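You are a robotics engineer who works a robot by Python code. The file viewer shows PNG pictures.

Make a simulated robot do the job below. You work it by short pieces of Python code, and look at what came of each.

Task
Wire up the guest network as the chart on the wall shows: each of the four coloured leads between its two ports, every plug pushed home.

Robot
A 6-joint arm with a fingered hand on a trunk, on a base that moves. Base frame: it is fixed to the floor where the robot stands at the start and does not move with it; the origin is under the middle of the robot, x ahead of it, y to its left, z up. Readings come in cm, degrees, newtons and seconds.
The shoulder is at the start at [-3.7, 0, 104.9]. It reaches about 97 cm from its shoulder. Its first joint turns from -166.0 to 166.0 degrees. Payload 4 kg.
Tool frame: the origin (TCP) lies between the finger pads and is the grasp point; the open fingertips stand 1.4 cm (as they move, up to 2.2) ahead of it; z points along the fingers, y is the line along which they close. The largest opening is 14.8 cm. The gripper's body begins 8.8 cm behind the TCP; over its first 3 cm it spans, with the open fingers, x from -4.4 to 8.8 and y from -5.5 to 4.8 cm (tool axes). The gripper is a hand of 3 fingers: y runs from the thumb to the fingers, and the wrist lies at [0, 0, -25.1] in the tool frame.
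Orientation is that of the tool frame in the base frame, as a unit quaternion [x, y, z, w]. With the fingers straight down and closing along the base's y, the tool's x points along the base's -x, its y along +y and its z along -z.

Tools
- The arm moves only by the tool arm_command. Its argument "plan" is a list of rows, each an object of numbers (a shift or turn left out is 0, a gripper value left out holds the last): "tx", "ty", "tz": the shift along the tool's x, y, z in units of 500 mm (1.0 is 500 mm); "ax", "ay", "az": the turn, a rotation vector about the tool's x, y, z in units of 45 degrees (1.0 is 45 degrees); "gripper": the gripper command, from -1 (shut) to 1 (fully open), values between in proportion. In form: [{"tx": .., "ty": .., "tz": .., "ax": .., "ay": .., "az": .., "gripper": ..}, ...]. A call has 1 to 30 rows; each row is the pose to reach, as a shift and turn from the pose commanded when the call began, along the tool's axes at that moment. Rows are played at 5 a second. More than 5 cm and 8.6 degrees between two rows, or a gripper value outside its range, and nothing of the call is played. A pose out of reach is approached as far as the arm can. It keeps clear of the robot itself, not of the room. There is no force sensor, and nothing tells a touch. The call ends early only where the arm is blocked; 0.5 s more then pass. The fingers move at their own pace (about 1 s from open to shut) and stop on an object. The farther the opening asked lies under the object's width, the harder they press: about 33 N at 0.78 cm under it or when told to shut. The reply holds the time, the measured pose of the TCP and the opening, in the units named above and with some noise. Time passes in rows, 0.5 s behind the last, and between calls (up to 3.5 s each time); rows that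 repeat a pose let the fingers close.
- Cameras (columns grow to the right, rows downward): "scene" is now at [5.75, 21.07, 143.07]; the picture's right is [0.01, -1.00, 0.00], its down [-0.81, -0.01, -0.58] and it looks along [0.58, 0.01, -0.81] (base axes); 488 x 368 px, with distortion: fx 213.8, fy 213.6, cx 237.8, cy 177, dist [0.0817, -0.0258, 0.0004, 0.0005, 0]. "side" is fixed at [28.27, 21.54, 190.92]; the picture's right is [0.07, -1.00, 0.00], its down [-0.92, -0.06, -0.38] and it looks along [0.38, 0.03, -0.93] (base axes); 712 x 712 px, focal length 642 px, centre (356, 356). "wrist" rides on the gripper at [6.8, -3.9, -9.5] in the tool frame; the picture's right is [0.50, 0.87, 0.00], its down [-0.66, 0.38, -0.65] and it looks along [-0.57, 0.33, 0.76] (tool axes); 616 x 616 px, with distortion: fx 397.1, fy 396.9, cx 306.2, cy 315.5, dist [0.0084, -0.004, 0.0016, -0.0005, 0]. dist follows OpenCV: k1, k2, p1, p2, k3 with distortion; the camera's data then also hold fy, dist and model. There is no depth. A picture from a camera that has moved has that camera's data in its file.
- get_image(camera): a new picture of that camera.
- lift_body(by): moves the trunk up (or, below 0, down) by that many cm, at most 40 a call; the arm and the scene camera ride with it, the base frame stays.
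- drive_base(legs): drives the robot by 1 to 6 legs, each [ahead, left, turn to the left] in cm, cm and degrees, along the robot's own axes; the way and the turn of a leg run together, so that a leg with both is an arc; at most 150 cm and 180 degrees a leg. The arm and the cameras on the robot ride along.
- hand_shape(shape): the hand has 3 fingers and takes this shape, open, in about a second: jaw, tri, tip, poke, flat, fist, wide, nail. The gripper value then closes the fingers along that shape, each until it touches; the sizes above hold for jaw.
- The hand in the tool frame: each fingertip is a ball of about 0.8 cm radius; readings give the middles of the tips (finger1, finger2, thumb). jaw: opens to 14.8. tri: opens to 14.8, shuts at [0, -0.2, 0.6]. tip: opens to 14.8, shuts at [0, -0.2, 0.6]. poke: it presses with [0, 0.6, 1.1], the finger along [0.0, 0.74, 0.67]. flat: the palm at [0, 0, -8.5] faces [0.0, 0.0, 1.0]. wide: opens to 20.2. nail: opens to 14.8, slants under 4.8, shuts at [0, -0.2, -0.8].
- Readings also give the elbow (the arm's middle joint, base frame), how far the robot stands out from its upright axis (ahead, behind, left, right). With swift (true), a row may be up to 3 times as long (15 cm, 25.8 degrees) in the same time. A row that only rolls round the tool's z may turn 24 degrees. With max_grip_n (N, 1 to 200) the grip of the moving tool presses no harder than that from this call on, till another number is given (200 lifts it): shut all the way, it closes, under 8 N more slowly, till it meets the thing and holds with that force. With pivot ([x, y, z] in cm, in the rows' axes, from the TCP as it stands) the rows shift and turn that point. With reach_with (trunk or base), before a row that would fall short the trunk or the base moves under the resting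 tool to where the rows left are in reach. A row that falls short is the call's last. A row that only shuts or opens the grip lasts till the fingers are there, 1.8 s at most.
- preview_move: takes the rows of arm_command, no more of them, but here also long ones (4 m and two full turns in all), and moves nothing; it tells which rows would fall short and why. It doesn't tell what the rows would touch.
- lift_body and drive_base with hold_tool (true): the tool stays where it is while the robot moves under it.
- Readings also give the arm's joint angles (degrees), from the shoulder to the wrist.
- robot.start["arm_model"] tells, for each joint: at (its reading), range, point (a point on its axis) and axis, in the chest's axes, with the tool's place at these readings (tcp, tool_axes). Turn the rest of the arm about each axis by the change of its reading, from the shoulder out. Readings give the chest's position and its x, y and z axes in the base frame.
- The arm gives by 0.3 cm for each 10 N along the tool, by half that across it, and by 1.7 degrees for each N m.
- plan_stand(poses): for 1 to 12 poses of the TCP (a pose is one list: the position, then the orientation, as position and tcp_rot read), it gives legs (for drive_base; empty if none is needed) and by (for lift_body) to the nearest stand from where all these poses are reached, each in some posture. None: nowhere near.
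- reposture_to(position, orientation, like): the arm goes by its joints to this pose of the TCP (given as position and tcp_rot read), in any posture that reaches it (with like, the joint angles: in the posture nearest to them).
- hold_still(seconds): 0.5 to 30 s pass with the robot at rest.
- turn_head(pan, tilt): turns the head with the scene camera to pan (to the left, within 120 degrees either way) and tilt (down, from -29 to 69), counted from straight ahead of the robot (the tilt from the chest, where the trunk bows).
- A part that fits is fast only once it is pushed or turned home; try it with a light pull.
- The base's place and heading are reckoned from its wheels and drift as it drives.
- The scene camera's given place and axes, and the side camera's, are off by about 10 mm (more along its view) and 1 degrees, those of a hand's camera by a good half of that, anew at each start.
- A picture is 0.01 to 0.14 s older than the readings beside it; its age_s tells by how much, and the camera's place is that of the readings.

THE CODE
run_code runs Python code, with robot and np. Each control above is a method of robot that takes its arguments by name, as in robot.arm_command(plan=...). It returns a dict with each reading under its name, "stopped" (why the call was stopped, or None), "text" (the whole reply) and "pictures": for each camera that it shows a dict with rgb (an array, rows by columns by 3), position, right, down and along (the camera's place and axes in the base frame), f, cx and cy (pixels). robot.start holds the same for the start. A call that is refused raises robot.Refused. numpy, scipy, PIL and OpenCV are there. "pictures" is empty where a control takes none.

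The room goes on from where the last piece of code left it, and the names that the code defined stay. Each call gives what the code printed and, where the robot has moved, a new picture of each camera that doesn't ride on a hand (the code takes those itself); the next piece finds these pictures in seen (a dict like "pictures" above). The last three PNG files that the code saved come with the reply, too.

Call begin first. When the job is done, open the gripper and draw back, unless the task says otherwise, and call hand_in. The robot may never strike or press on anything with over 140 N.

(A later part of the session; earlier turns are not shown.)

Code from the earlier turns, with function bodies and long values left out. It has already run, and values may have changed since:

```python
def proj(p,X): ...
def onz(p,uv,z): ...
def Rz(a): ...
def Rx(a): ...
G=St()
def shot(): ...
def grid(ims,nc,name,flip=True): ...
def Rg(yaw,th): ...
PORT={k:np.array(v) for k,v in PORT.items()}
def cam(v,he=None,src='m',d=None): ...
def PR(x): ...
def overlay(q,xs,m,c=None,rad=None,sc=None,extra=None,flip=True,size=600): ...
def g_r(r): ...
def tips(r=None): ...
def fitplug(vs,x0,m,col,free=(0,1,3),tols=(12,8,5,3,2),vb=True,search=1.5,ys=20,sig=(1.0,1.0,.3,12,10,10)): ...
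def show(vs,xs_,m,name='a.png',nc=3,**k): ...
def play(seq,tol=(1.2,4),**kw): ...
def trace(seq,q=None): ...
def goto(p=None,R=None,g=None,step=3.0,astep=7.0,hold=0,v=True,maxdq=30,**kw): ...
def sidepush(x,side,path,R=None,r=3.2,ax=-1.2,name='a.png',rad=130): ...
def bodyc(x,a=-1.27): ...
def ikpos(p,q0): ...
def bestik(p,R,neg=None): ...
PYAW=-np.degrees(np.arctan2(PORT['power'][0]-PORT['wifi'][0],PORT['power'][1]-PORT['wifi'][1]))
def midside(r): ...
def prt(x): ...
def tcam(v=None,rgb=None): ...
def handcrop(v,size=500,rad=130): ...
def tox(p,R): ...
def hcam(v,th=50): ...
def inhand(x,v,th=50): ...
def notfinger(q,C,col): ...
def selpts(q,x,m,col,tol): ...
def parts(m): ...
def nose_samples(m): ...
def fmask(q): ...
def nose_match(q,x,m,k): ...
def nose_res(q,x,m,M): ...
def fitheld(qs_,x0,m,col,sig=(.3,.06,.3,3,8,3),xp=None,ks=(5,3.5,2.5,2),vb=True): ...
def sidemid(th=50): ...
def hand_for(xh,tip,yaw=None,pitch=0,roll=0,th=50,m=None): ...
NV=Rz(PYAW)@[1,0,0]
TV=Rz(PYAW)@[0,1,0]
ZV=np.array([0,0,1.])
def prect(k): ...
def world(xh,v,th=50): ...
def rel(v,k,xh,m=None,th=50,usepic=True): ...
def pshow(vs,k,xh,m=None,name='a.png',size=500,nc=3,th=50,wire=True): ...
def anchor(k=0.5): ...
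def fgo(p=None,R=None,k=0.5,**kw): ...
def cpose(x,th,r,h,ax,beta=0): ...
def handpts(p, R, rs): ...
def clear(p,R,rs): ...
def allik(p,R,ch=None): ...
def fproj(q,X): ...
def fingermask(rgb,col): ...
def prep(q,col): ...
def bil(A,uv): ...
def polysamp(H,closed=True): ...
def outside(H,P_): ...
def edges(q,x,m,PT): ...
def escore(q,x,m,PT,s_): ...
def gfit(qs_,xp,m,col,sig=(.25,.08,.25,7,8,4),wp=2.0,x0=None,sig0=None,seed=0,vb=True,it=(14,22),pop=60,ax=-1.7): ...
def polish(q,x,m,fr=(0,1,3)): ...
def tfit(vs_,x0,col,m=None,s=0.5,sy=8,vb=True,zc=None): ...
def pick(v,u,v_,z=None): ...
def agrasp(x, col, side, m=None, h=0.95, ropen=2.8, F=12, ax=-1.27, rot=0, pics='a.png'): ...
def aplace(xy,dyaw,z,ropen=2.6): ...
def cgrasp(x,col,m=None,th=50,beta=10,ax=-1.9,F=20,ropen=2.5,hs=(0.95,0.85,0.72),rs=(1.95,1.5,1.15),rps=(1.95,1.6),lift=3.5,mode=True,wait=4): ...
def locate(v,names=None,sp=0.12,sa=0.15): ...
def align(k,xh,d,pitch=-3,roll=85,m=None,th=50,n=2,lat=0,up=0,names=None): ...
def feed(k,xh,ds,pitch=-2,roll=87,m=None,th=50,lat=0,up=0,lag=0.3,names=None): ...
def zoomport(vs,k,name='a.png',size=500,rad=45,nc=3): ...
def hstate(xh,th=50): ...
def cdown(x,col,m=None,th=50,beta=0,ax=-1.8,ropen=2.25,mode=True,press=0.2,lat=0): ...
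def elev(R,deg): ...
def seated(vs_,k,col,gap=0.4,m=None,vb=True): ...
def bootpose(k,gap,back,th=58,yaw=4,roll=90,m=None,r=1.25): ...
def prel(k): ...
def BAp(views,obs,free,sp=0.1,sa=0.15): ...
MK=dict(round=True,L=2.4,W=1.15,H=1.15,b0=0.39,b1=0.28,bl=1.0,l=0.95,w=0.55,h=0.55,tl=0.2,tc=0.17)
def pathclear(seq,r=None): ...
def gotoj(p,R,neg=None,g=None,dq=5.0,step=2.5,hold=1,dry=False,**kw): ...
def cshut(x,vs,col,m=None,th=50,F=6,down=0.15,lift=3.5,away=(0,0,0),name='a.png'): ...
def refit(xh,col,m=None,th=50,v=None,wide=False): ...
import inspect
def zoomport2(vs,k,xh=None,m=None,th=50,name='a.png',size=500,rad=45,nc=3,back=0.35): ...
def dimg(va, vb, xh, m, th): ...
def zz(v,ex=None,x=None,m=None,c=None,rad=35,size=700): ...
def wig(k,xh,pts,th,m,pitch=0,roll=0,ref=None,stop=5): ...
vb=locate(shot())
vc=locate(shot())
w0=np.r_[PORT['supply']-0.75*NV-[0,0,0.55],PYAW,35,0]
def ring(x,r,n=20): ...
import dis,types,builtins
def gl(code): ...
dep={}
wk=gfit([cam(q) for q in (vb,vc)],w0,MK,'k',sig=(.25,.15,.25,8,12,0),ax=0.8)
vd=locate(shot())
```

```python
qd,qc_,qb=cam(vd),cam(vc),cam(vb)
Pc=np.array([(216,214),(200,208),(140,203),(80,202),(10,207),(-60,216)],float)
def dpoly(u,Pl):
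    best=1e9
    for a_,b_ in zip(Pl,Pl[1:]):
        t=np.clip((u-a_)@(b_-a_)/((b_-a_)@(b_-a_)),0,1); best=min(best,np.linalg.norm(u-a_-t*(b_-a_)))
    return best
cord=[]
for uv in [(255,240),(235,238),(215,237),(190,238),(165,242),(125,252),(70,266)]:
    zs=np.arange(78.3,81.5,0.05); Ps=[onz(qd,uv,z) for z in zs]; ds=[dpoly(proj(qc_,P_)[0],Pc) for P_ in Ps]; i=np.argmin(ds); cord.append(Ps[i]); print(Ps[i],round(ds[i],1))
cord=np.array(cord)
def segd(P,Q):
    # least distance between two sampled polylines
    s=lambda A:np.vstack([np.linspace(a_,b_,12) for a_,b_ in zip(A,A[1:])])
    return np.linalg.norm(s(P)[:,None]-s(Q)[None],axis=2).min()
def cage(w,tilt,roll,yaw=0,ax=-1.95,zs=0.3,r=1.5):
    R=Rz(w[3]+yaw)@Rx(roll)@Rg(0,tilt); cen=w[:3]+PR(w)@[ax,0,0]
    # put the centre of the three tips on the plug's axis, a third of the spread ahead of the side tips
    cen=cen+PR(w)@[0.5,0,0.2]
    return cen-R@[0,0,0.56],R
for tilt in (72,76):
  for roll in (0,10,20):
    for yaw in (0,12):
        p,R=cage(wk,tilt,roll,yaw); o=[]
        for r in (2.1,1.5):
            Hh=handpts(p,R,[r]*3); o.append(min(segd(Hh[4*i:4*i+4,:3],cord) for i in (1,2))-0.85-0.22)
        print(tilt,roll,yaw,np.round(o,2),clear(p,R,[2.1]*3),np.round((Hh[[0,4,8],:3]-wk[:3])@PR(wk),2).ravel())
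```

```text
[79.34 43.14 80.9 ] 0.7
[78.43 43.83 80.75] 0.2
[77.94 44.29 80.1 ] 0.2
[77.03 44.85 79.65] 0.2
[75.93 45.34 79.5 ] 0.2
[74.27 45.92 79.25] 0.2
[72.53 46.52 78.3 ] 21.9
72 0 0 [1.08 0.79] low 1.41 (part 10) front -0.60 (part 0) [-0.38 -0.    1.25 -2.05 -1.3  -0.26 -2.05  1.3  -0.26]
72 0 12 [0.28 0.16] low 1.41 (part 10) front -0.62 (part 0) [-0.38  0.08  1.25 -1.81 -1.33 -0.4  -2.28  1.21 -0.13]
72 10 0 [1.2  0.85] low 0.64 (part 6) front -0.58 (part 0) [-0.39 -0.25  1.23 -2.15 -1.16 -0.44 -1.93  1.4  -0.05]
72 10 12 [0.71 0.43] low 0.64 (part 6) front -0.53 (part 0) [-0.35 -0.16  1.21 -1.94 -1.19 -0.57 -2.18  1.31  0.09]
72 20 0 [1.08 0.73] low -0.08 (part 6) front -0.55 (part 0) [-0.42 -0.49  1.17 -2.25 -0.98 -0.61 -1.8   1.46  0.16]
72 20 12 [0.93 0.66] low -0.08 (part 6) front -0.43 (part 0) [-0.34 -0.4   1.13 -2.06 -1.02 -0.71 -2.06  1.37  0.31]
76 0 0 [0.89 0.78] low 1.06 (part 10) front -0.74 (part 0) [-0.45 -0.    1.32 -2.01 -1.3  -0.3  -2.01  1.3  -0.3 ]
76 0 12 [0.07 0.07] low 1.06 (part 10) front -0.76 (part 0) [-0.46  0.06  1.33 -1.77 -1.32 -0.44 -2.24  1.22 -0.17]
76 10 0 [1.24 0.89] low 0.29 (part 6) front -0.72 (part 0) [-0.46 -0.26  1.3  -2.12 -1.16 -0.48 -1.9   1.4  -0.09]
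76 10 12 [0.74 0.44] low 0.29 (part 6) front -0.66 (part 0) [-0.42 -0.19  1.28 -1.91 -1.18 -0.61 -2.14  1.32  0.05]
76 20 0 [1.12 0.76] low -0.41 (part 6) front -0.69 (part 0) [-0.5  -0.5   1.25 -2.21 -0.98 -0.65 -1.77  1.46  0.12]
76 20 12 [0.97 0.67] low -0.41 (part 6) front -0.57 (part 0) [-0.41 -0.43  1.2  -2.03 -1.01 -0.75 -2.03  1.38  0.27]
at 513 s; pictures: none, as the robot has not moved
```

```python
p,R=cage(wk,76,0,-2)
fgo(p+[-2,0,4],R,g=g_r(2.3),step=1.5,astep=4,hold=1,v=False)
fgo(p+[-0.4,0,2.0],R,step=0.7,hold=2); v=locate(shot())
w1=gfit([cam(v)],wk,MK,'k',sig=(.06,.06,.06,3,3,0),ax=0.9,it=(4,10))
fgo(p+[-0.15,0,0.8],R,step=0.3,hold=2); v2=locate(shot())
w2=gfit([cam(v2)],wk,MK,'k',sig=(.06,.06,.06,3,3,0),ax=0.9,it=(4,10)); print(v['d'],v2['d'],v2['ob'])
print(((tips()+v2['d'][:3]-w2[:3])@PR(w2)).ravel())
grid([overlay(cam(q),w_,MK,size=600,rad=130,flip=False) for q,w_ in ((v,w1),(v2,w2))],2,'a.png',False)
```

```text
at [80.21 43.01 83.94] err [ 0.01 -0.11  0.02] ang 0.33 w 3.01 q [-35.0, 68.1, 0.0, 94.2, 36.9, -67.2, 49.1]
gfit [82.43 43.3  82.35  2.33 29.12  0.  ] tip [83.26 43.33 82.81] score 216.0
at [80.43 43.12 82.79] err [-0.02 -0.    0.07] ang 0.42 w 3.01 q [-34.8, 69.9, 0.0, 92.4, 36.5, -67.2, 49.7]
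gfit [82.45 43.24 82.35  2.21 29.39  0.  ] tip [83.27 43.27 82.82] score 293.7
[ 0.04 -0.01  0.11 -0.05 -0.01  0.02] [ 0.05 -0.02  0.21 -0.08 -0.01  0.02] ['power']
[ 0.47 -0.09  2.8  -1.79 -2.06  0.34 -1.63  1.91  0.25]
at 517 s; pictures: scene, side, a.png
```

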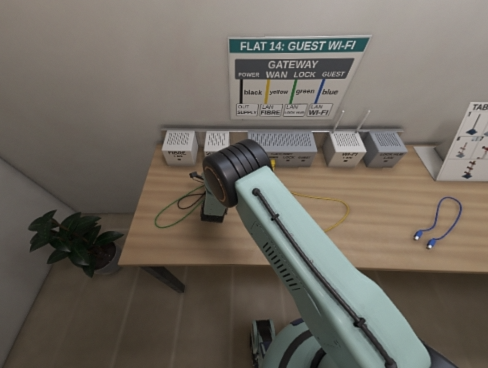

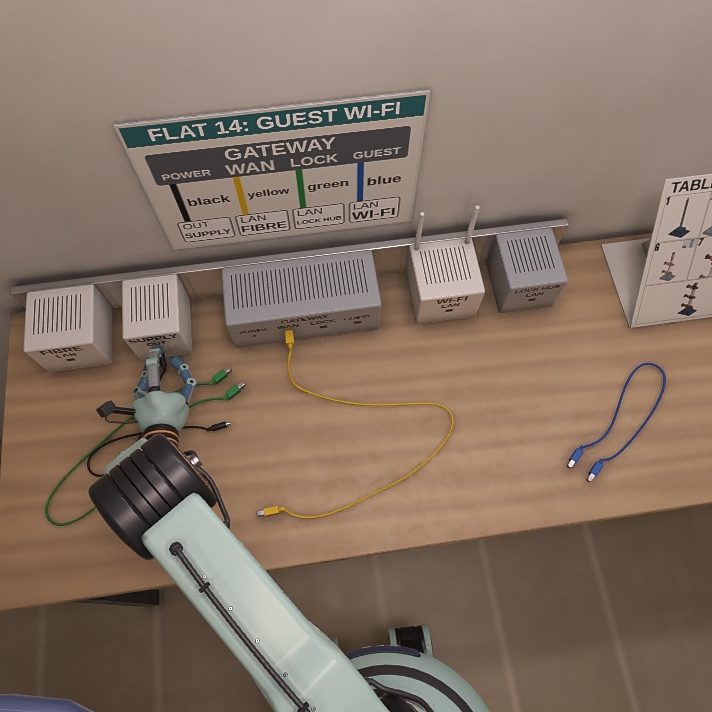

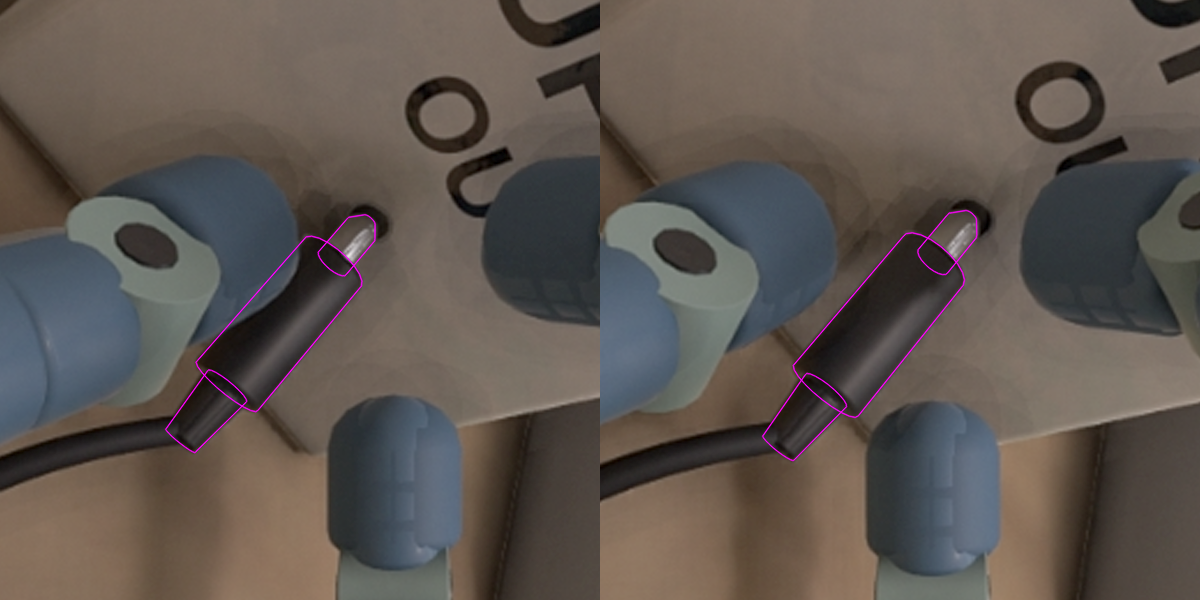

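```python
wk=w2
goto(G.p+PR(wk)@[-0.5,0.07,-0.97],step=0.25,hold=2,v=False); v3=locate(shot())
w3=gfit([cam(v3)],wk,MK,'k',sig=(.06,.06,.06,3,3,0),ax=0.9,it=(4,10)); print(((tips()+v3['d'][:3]-w3[:3])@PR(w3)).ravel(),clear(v3['pt'],v3['Rt'],[2.3]*3))
grid([overlay(cam(v3),w3,MK,size=600,rad=130,flip=False)],1,'a.png',False)
```

```text
gfit [82.42 43.25 82.26  2.51 30.45  0.  ] tip [83.24 43.28 82.74] score 201.3
[-0.11 -0.04  1.72 -2.43 -2.01 -0.69 -2.24  1.96 -0.8 ] low 0.72 (part 6) front -0.72 (part 0)
at 519 s; pictures: scene, side, a.png
```

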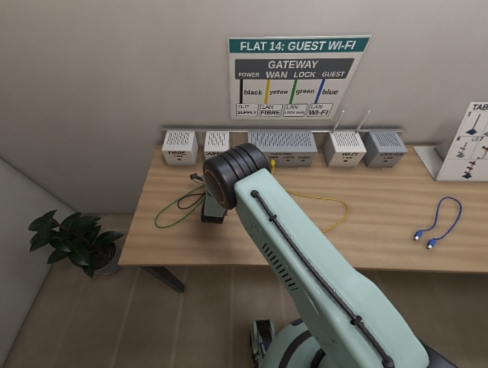

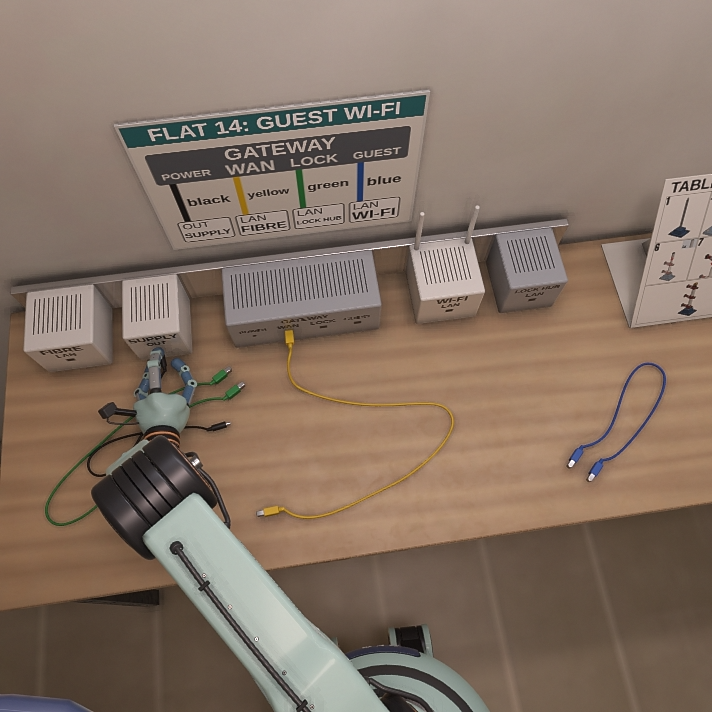

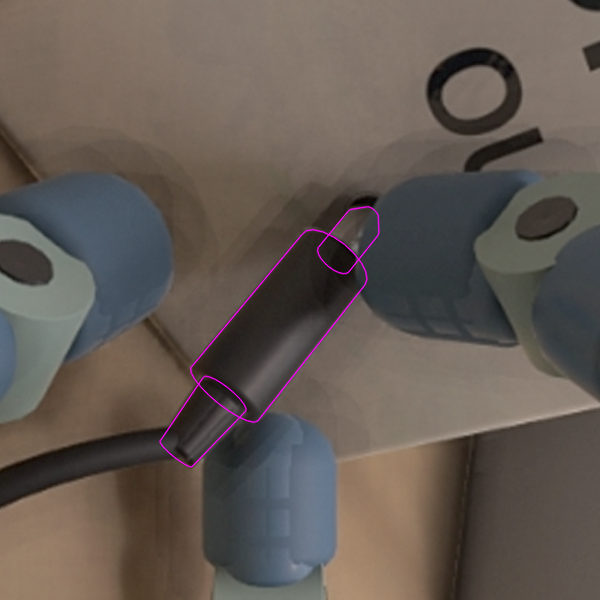

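```python
goto(G.p+PR(wk)@[0.12,0.0,0.15],step=0.25,hold=1,v=False)
r=goto(g=g_r(1.0),hold=6,max_grip_n=3,v=False); v4=locate(shot()); print(r['grip_width'],r['fingertips'])
w4=gfit([cam(v4)],w3,MK,'k',sig=(.12,.12,.12,5,8,0),ax=0.9,it=(8,12)); print(((tips()+v4['d'][:3]-w4[:3])@PR(w4)).ravel())
grid([overlay(cam(v4),w4,m,size=600,rad=100,flip=False) for m in (None,MK)],2,'a.png',False)
```

```text
0.97 [[1.18, 0.67, 0.56], [-1.29, 0.86, 0.58], [0.03, -1.17, 0.64]]
gfit [82.5  43.23 82.29  0.87 26.74  0.  ] tip [83.34 43.24 82.72] score 87.6
[-0.62  0.08  1.21 -1.95 -1.3  -0.36 -1.81  1.11 -0.29]
at 522 s; pictures: scene, side, a.png
```

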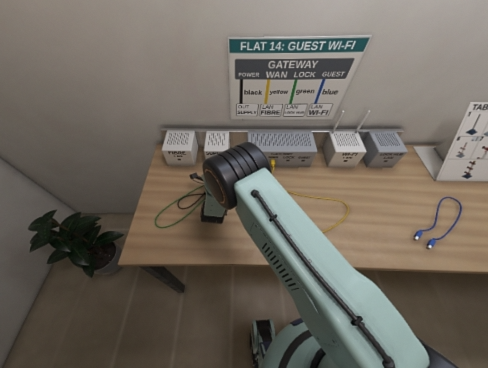

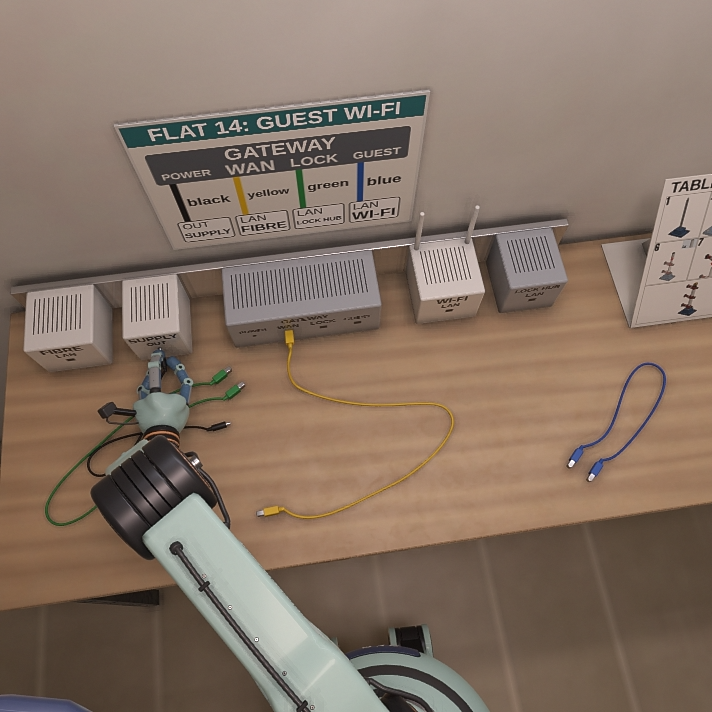

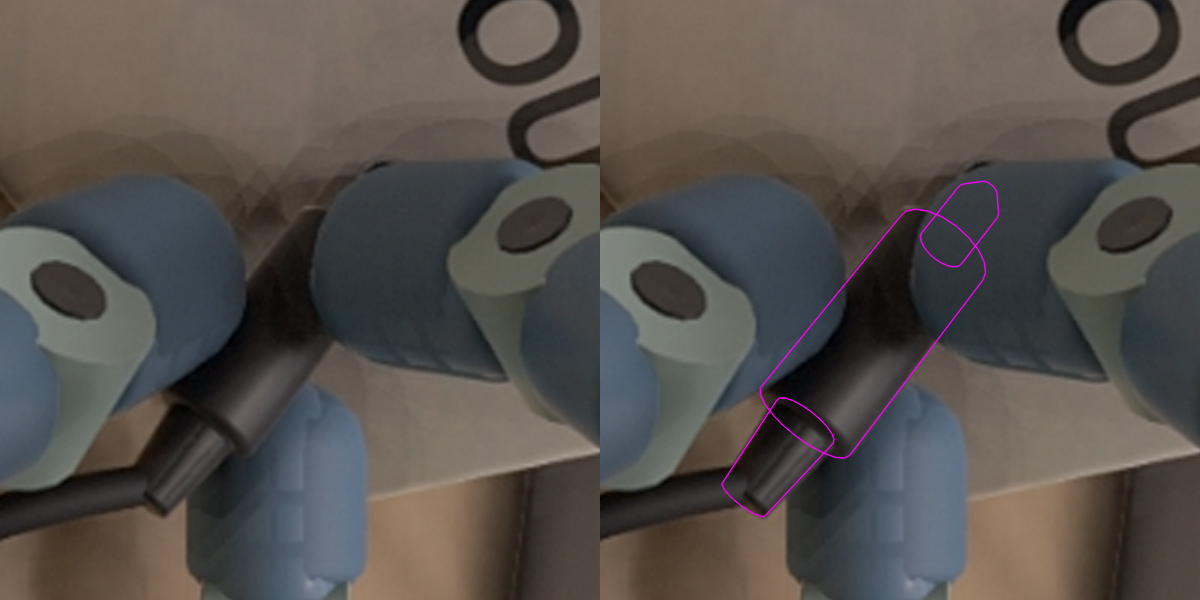

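```python
p0=G.p.copy(); w=w4.copy(); ims=[]
for th_ in (21,15,9):
    dn=-2.4*(np.cos(np.radians(th_))-np.cos(np.radians(27)))*0.55; dz=2.4*(np.sin(np.radians(27))-np.sin(np.radians(th_)))
    r=goto(p0+dn*NV+dz*ZV,step=0.12,hold=1,v=False); v=locate(shot())
    w0=np.r_[PORT['supply']-0.93*np.array([np.cos(np.radians(th_)),0,np.sin(np.radians(th_))]),0,th_,0]
    w=gfit([cam(v)],w0,MK,'k',sig=(.15,.12,.2,5,8,0),ax=-1.4,it=(8,12)); print(r['grip_width'],((tips()+v['d'][:3]-w[:3])@PR(w)).ravel())
    ims+=[overlay(cam(v),w,m,size=500,rad=100,flip=False) for m in (None,MK)]
grid(ims[::2]+ims[1::2],3,'a.png',False)
```

```text
gfit [82.35 43.34 82.37  0.36 22.21  0.  ] tip [83.23 43.34 82.73] score 89.1
1.03 [-0.72 -0.25  1.15 -1.96 -1.42 -0.52 -1.76  0.89 -0.34]
gfit [82.36 43.25 82.38  0.14 19.71  0.  ] tip [83.25 43.25 82.7 ] score 82.7
1.04 [-0.74  0.03  1.41 -1.79 -1.24 -0.3  -1.62  1.08 -0.11]
gfit [82.4  43.3  82.49  1.   15.3   0.  ] tip [83.32 43.32 82.74] score 70.3
0.96 [-0.97  0.05  1.37 -1.84 -1.25 -0.5  -1.68  1.1  -0.2 ]
at 525 s; pictures: scene, side, a.png
```

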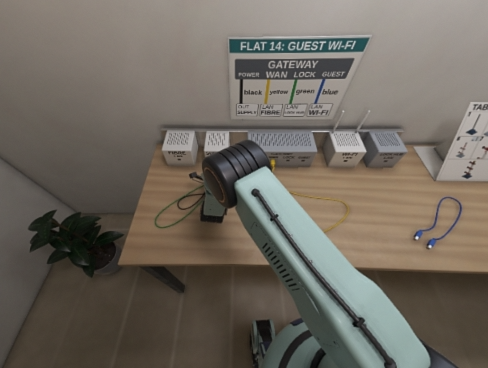

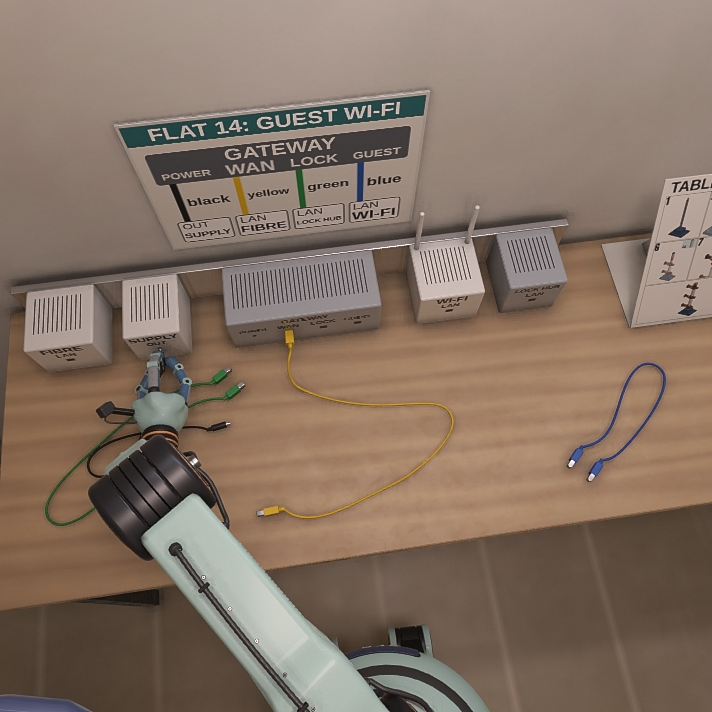

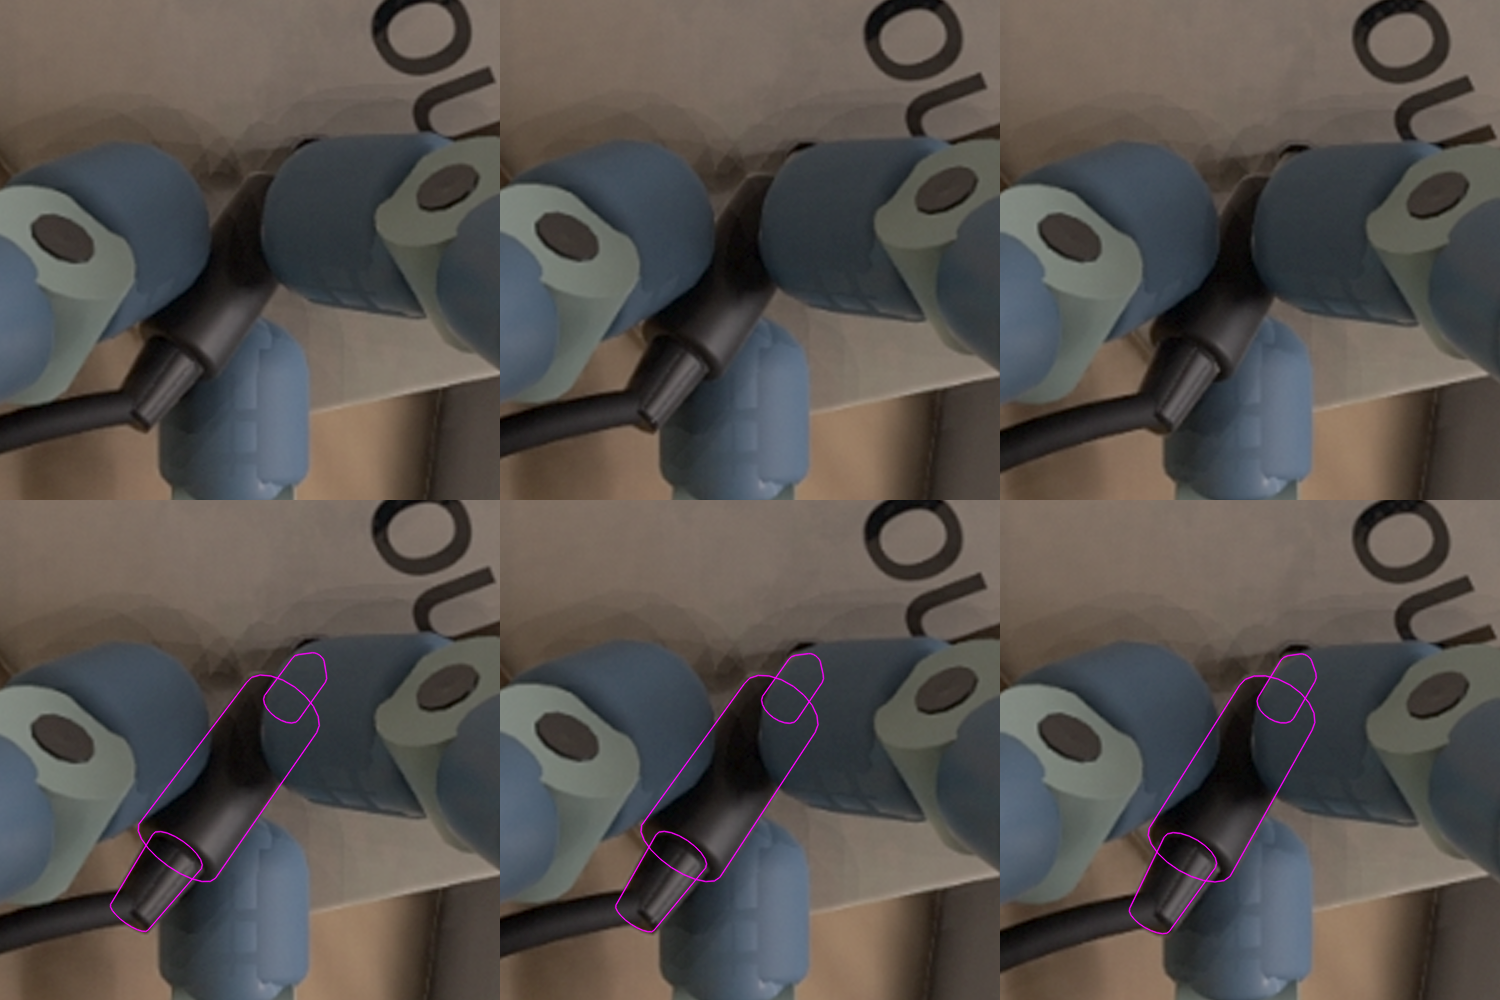

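```python
def cen3(v=None):
    t=np.array(G.last['fingertips']); c_=t.mean(0)
    return c_
def cstate(k,v):
    c_=v['pt']+v['Rt']@cen3(); return Rz(PYAW).T@(c_-PORT[k])
print(cstate('supply',v), Rz(PYAW).T@(G.p+G.R@cen3()-PORT['supply']))
ims=[]
for th_ in (3,-2):
    dn=-2.4*(np.cos(np.radians(th_))-np.cos(np.radians(27)))*0.3; dz=2.4*(np.sin(np.radians(27))-np.sin(np.radians(th_)))
    r=goto(p0+dn*NV+dz*ZV,step=0.12,hold=1,v=False); v=locate(shot())
    w0=np.r_[PORT['supply']-0.93*np.array([np.cos(np.radians(th_+3)),0,np.sin(np.radians(th_+3))]),0,th_+3,0]
    w=gfit([cam(v)],w0,MK,'k',sig=(.15,.12,.2,5,8,0),ax=-1.4,it=(8,12)); print(r['grip_width'],((tips()+v['d'][:3]-w[:3])@PR(w)).ravel())
    print(cstate('supply',v), Rz(PYAW).T@(G.p+G.R@cen3()-PORT['supply']),v['ob'])
    ims+=[overlay(cam(v),w,m,size=600,rad=100,flip=False) for m in (None,MK)]
grid(ims[::2]+ims[1::2],2,'a.png',False)
```

```text
[-2.22  0.04 -0.55] [-2.37 -0.2  -0.46]
gfit [82.32 43.25 82.58  3.64  9.35  0.  ] tip [83.25 43.3  82.73] score 67.4
1.11 [-1.13  0.08  1.23 -1.69 -1.27 -0.47 -1.5   1.06 -0.3 ]
[-2.3  -0.05 -0.33] [-2.35 -0.18 -0.21] []
gfit [82.44 43.18 82.84  3.36  3.19  0.  ] tip [83.39 43.24 82.89] score 73.0
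1.11 [-1.26  0.12  1.14 -1.78 -1.08 -0.65 -1.49  1.11 -0.44]
[-2.23 -0.04  0.1 ] [-2.39 -0.14  0.  ] []
at 526 s; pictures: scene, side, a.png
```

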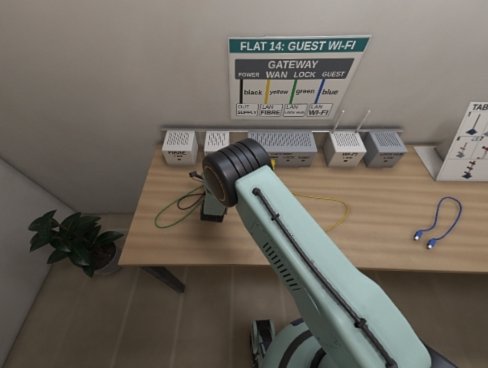

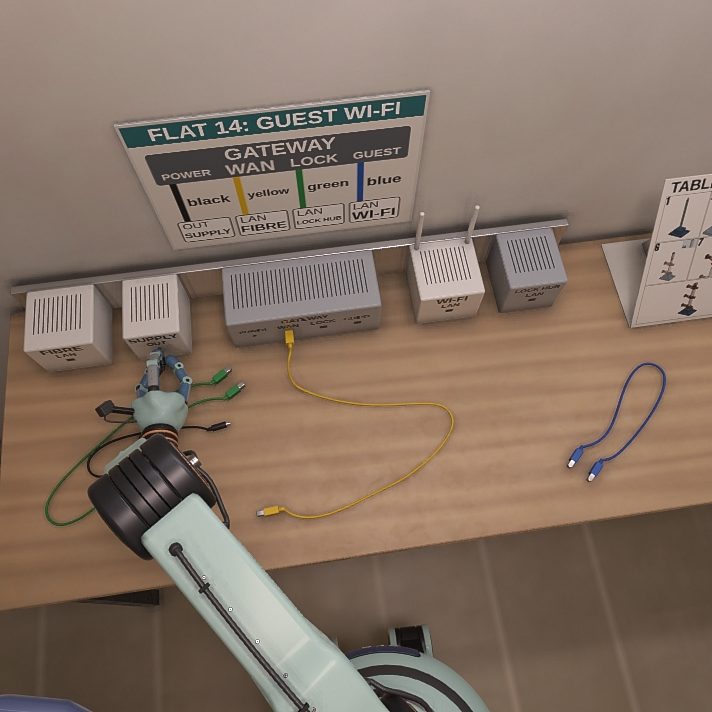

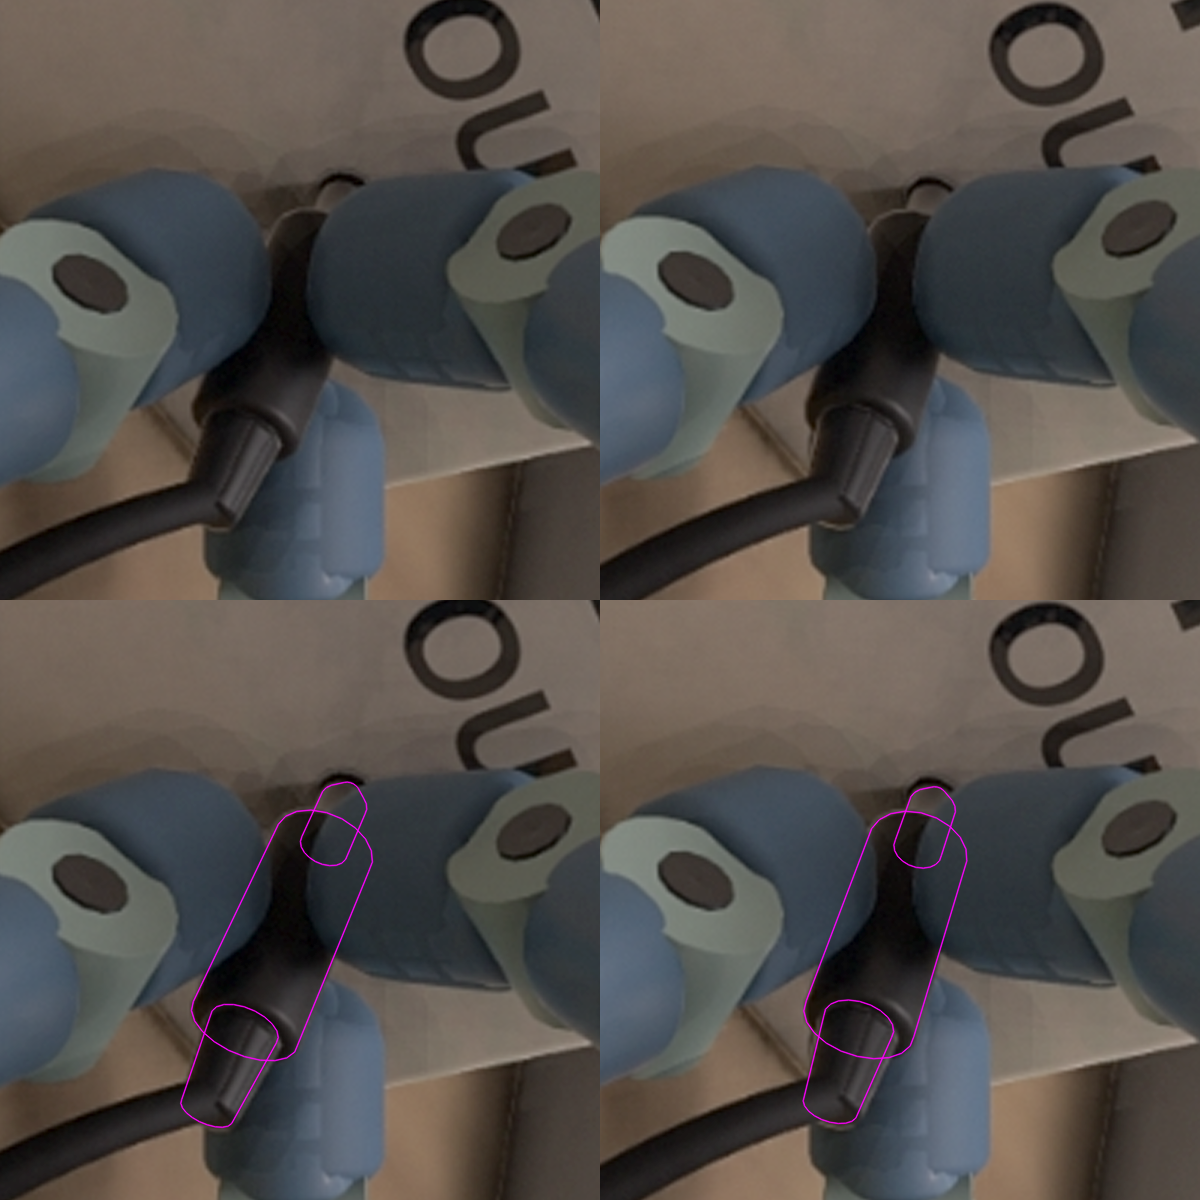

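```python
xh=inhand(w,v,76)
goto(G.p+0.08*TV,hold=3,max_grip_n=15,v=False); v0=shot(); print(G.last['grip_width'],dimg(v,v0,xh,MK,76)); p1=G.p.copy(); vs=[v0]
for d in (0.15,0.3,0.5):
    r=goto(p1+d*NV,step=0.1,hold=1,v=False); v=shot(); vs.append(v); s=dimg(v0,v,xh,MK,76)
    print(d,cstate('supply',v),Rz(PYAW).T@(v['pt']-G.p),s,r['grip_width'])
    if abs(s[0]).max()>=4: break
grid([zz(q,None,c=PORT['supply']-1.0*NV,size=600,rad=60) for q in vs],2,'a.png',False)
```

```text
1.1 (array([-1,  0]), 0.95)
0.15 [-2.31  0.03 -0.09] [-0.    0.2  -0.08] (array([0, 1]), 0.98) 1.14
0.3 [-2.06 -0.15 -0.05] [ 0.11 -0.01 -0.03] (array([0, 2]), 0.97) 1.14
0.5 [-2.14  0.1  -0.06] [-0.18  0.24 -0.03] (array([-1,  3]), 0.98) 1.15
at 530 s; pictures: scene, side, a.png
```

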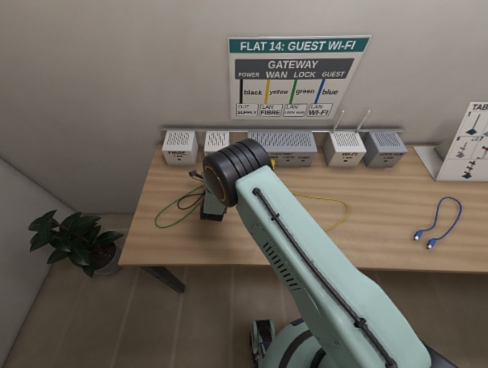

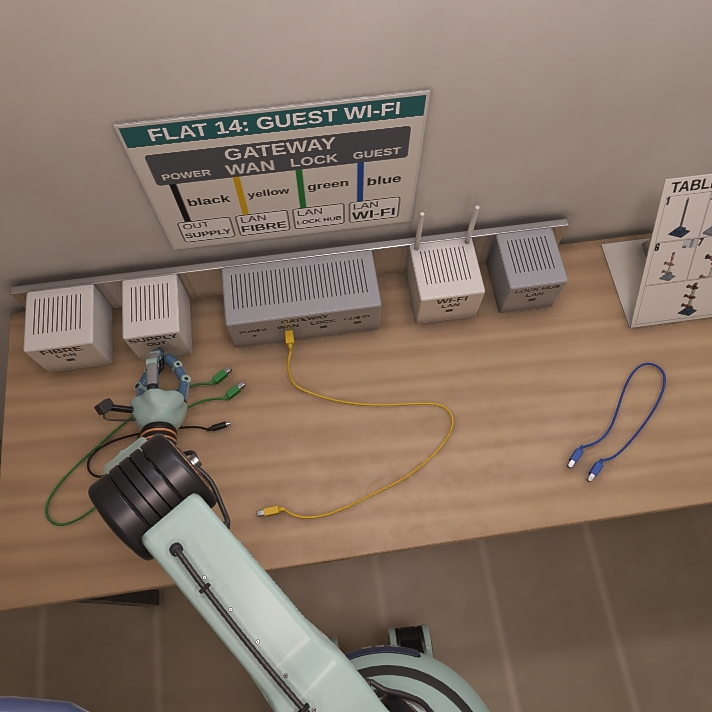

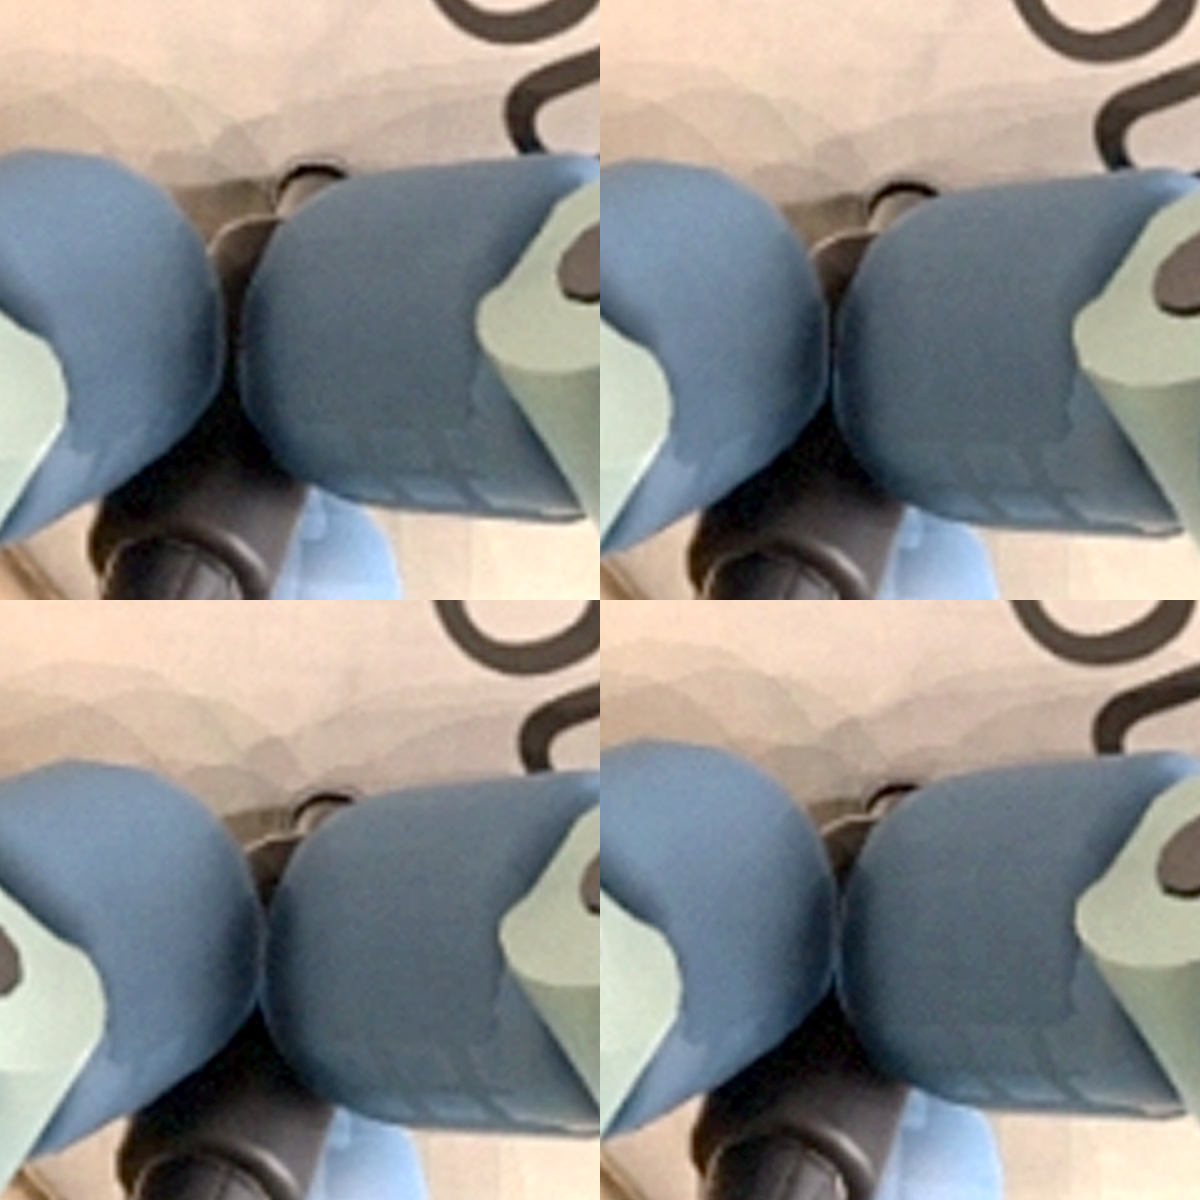

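```python
vs=[]
for d in (0.7,0.9,1.1,1.3):
    r=goto(p1+d*NV,step=0.1,hold=1,v=False); v=shot(); vs.append(v); s=dimg(v0,v,xh,MK,76)
    print(d,cstate('supply',v),Rz(PYAW).T@(v['pt']-G.p),s,r['grip_width'],r['fingertips'])
    if abs(s[0]).max()>=8: break
grid([zz(q,None,c=PORT['supply']-1.0*NV,size=600,rad=75) for q in vs],2,'a.png',False)
```

```text
0.7 [-1.93  0.1  -0.01] [-0.17  0.22  0.03] (array([-1,  3]), 0.98) 1.12 [[0.7, 0.43, 0.38], [-1.32, 0.6, 0.51], [0.03, -1.05, 0.52]]
0.9 [-1.89  0.12 -0.05] [-0.33  0.24  0.  ] (array([-2,  3]), 0.99) 1.12 [[0.7, 0.43, 0.38], [-1.32, 0.6, 0.51], [0.03, -1.05, 0.52]]
1.1 [-1.81  0.1  -0.07] [-0.46  0.21 -0.05] (array([-2,  3]), 0.99) 1.15 [[0.7, 0.43, 0.38], [-1.23, 0.63, 0.53], [0.03, -1.05, 0.52]]
1.3 [-1.76  0.09 -0.08] [-0.61  0.2  -0.06] (array([-2,  3]), 0.99) 1.16 [[0.7, 0.43, 0.38], [-1.23, 0.63, 0.53], [0.03, -1.05, 0.52]]
at 535 s; pictures: scene, side, a.png
```

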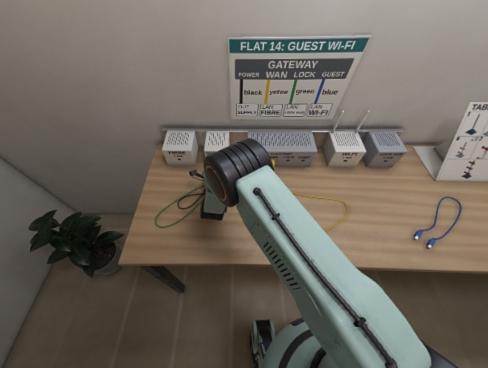

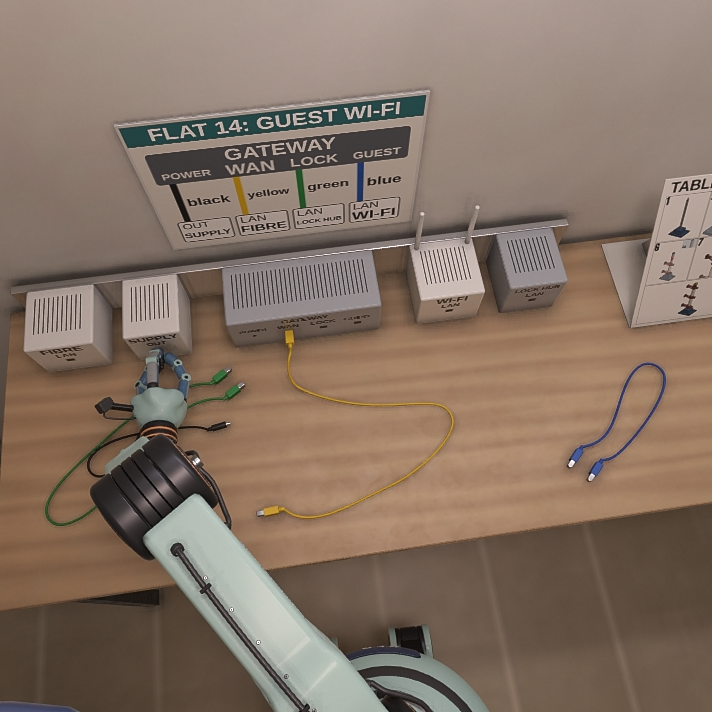

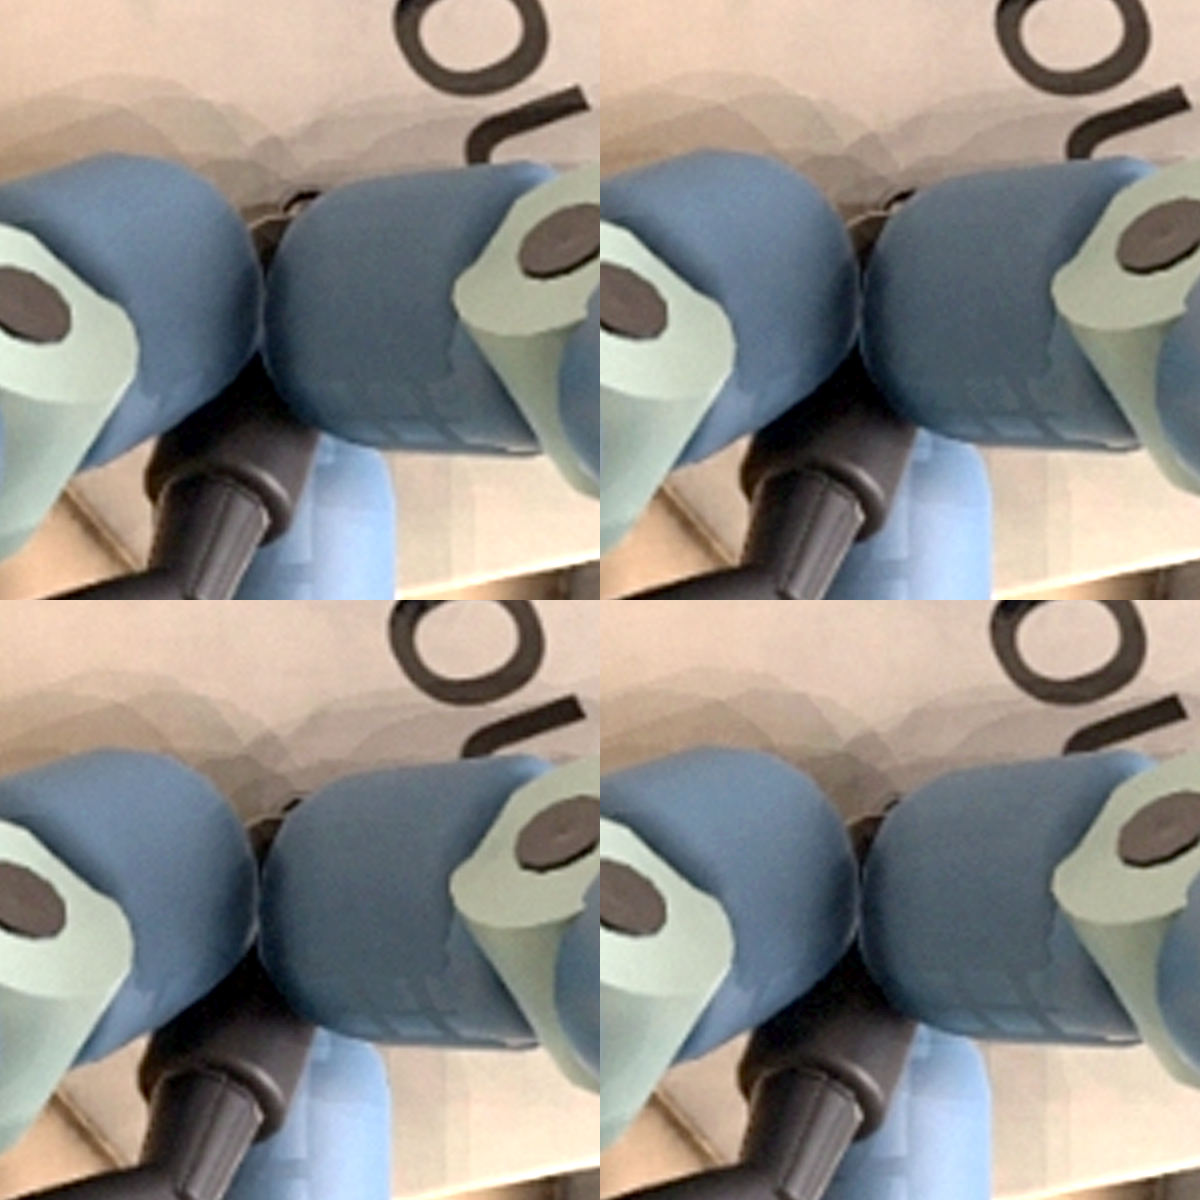

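```python
def hring(k,r=0.31): 
    t=np.linspace(0,2*np.pi,40); return PORT[k]+r*(np.outer(np.cos(t),TV)+np.outer(np.sin(t),ZV))
v=locate(shot()); print(v['ob'],v['d'])
xi=np.r_[PORT['supply']-0.4*NV,PYAW,0,0]
xs_,gap,mm=seated([v],'supply','k',0.4,MK)
grid([zz(v,[hring('supply')],xi,MK,c=PORT['supply']-2.0*NV,size=700,rad=85),zz(v,[hring('supply')],xs_,mm,c=PORT['supply']-2.0*NV,size=700,rad=85)],2,'a.png',False)
```

```text
[] [0. 0. 0. 0. 0. 0.]
supply gap 0.65 off [ 0.06 -0.03] ang [1.03 3.39 0.  ]
at 535 s; pictures: a.png
```

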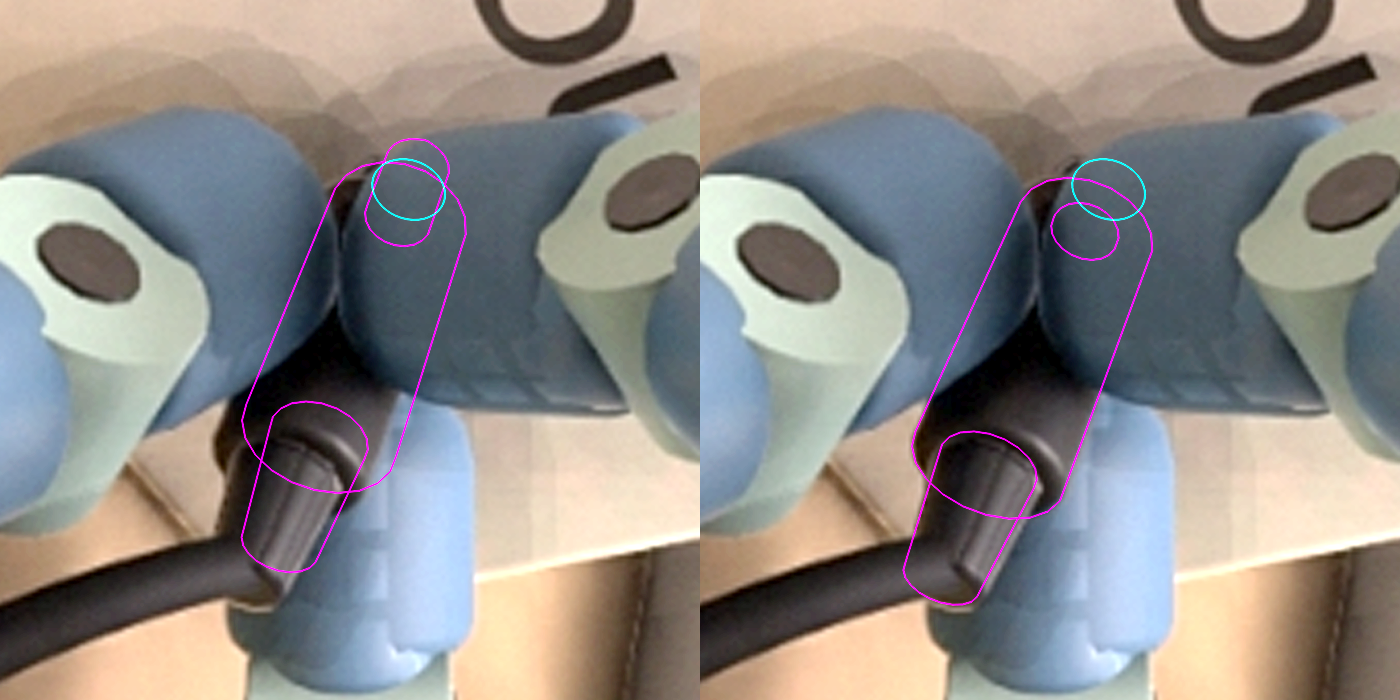

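```python
vs=[]
for d,la,up in ((1.3,0,0.12),(1.3,-0.12,0.12),(1.3,-0.05,0.24),(1.3,0.07,0.15),(1.3,0,0.1),(1.5,0,0.1)):
    r=goto(p1+d*NV+la*TV+up*ZV,step=0.1,hold=1,v=False); v=shot(); vs.append(v); s=dimg(v0,v,xh,MK,76)
    print((d,la,up),cstate('supply',v),Rz(PYAW).T@(v['pt']-G.p),s,r['grip_width'])
    if abs(s[0]).max()>=9: break
grid([zz(q,None,c=PORT['supply']-1.5*NV,size=500,rad=85) for q in vs],3,'a.png',False)
```

```text
(1.3, 0, 0.12) [-1.52  0.14 -0.03] [-0.34  0.27 -0.13] (array([-1,  3]), 0.96) 1.16
(1.3, -0.12, 0.12) [-1.49  0.07  0.1 ] [-0.3   0.31  0.  ] (array([1, 3]), 0.94) 1.19
(1.3, -0.05, 0.24) [-1.49  0.07  0.12] [-0.29  0.22 -0.08] (array([1, 3]), 0.93) 1.2
(1.3, 0.07, 0.15) [-1.45 -0.03  0.17] [-0.26  0.01  0.05] (array([0, 3]), 0.95) 1.23
(1.3, 0, 0.1) [-1.44 -0.01  0.14] [-0.24  0.09  0.08] (array([-1,  3]), 0.96) 1.23
(1.5, 0, 0.1) [-1.41  0.    0.15] [-0.42  0.11  0.08] (array([-1,  3]), 0.96) 1.21
at 542 s; pictures: scene, side, a.png
```

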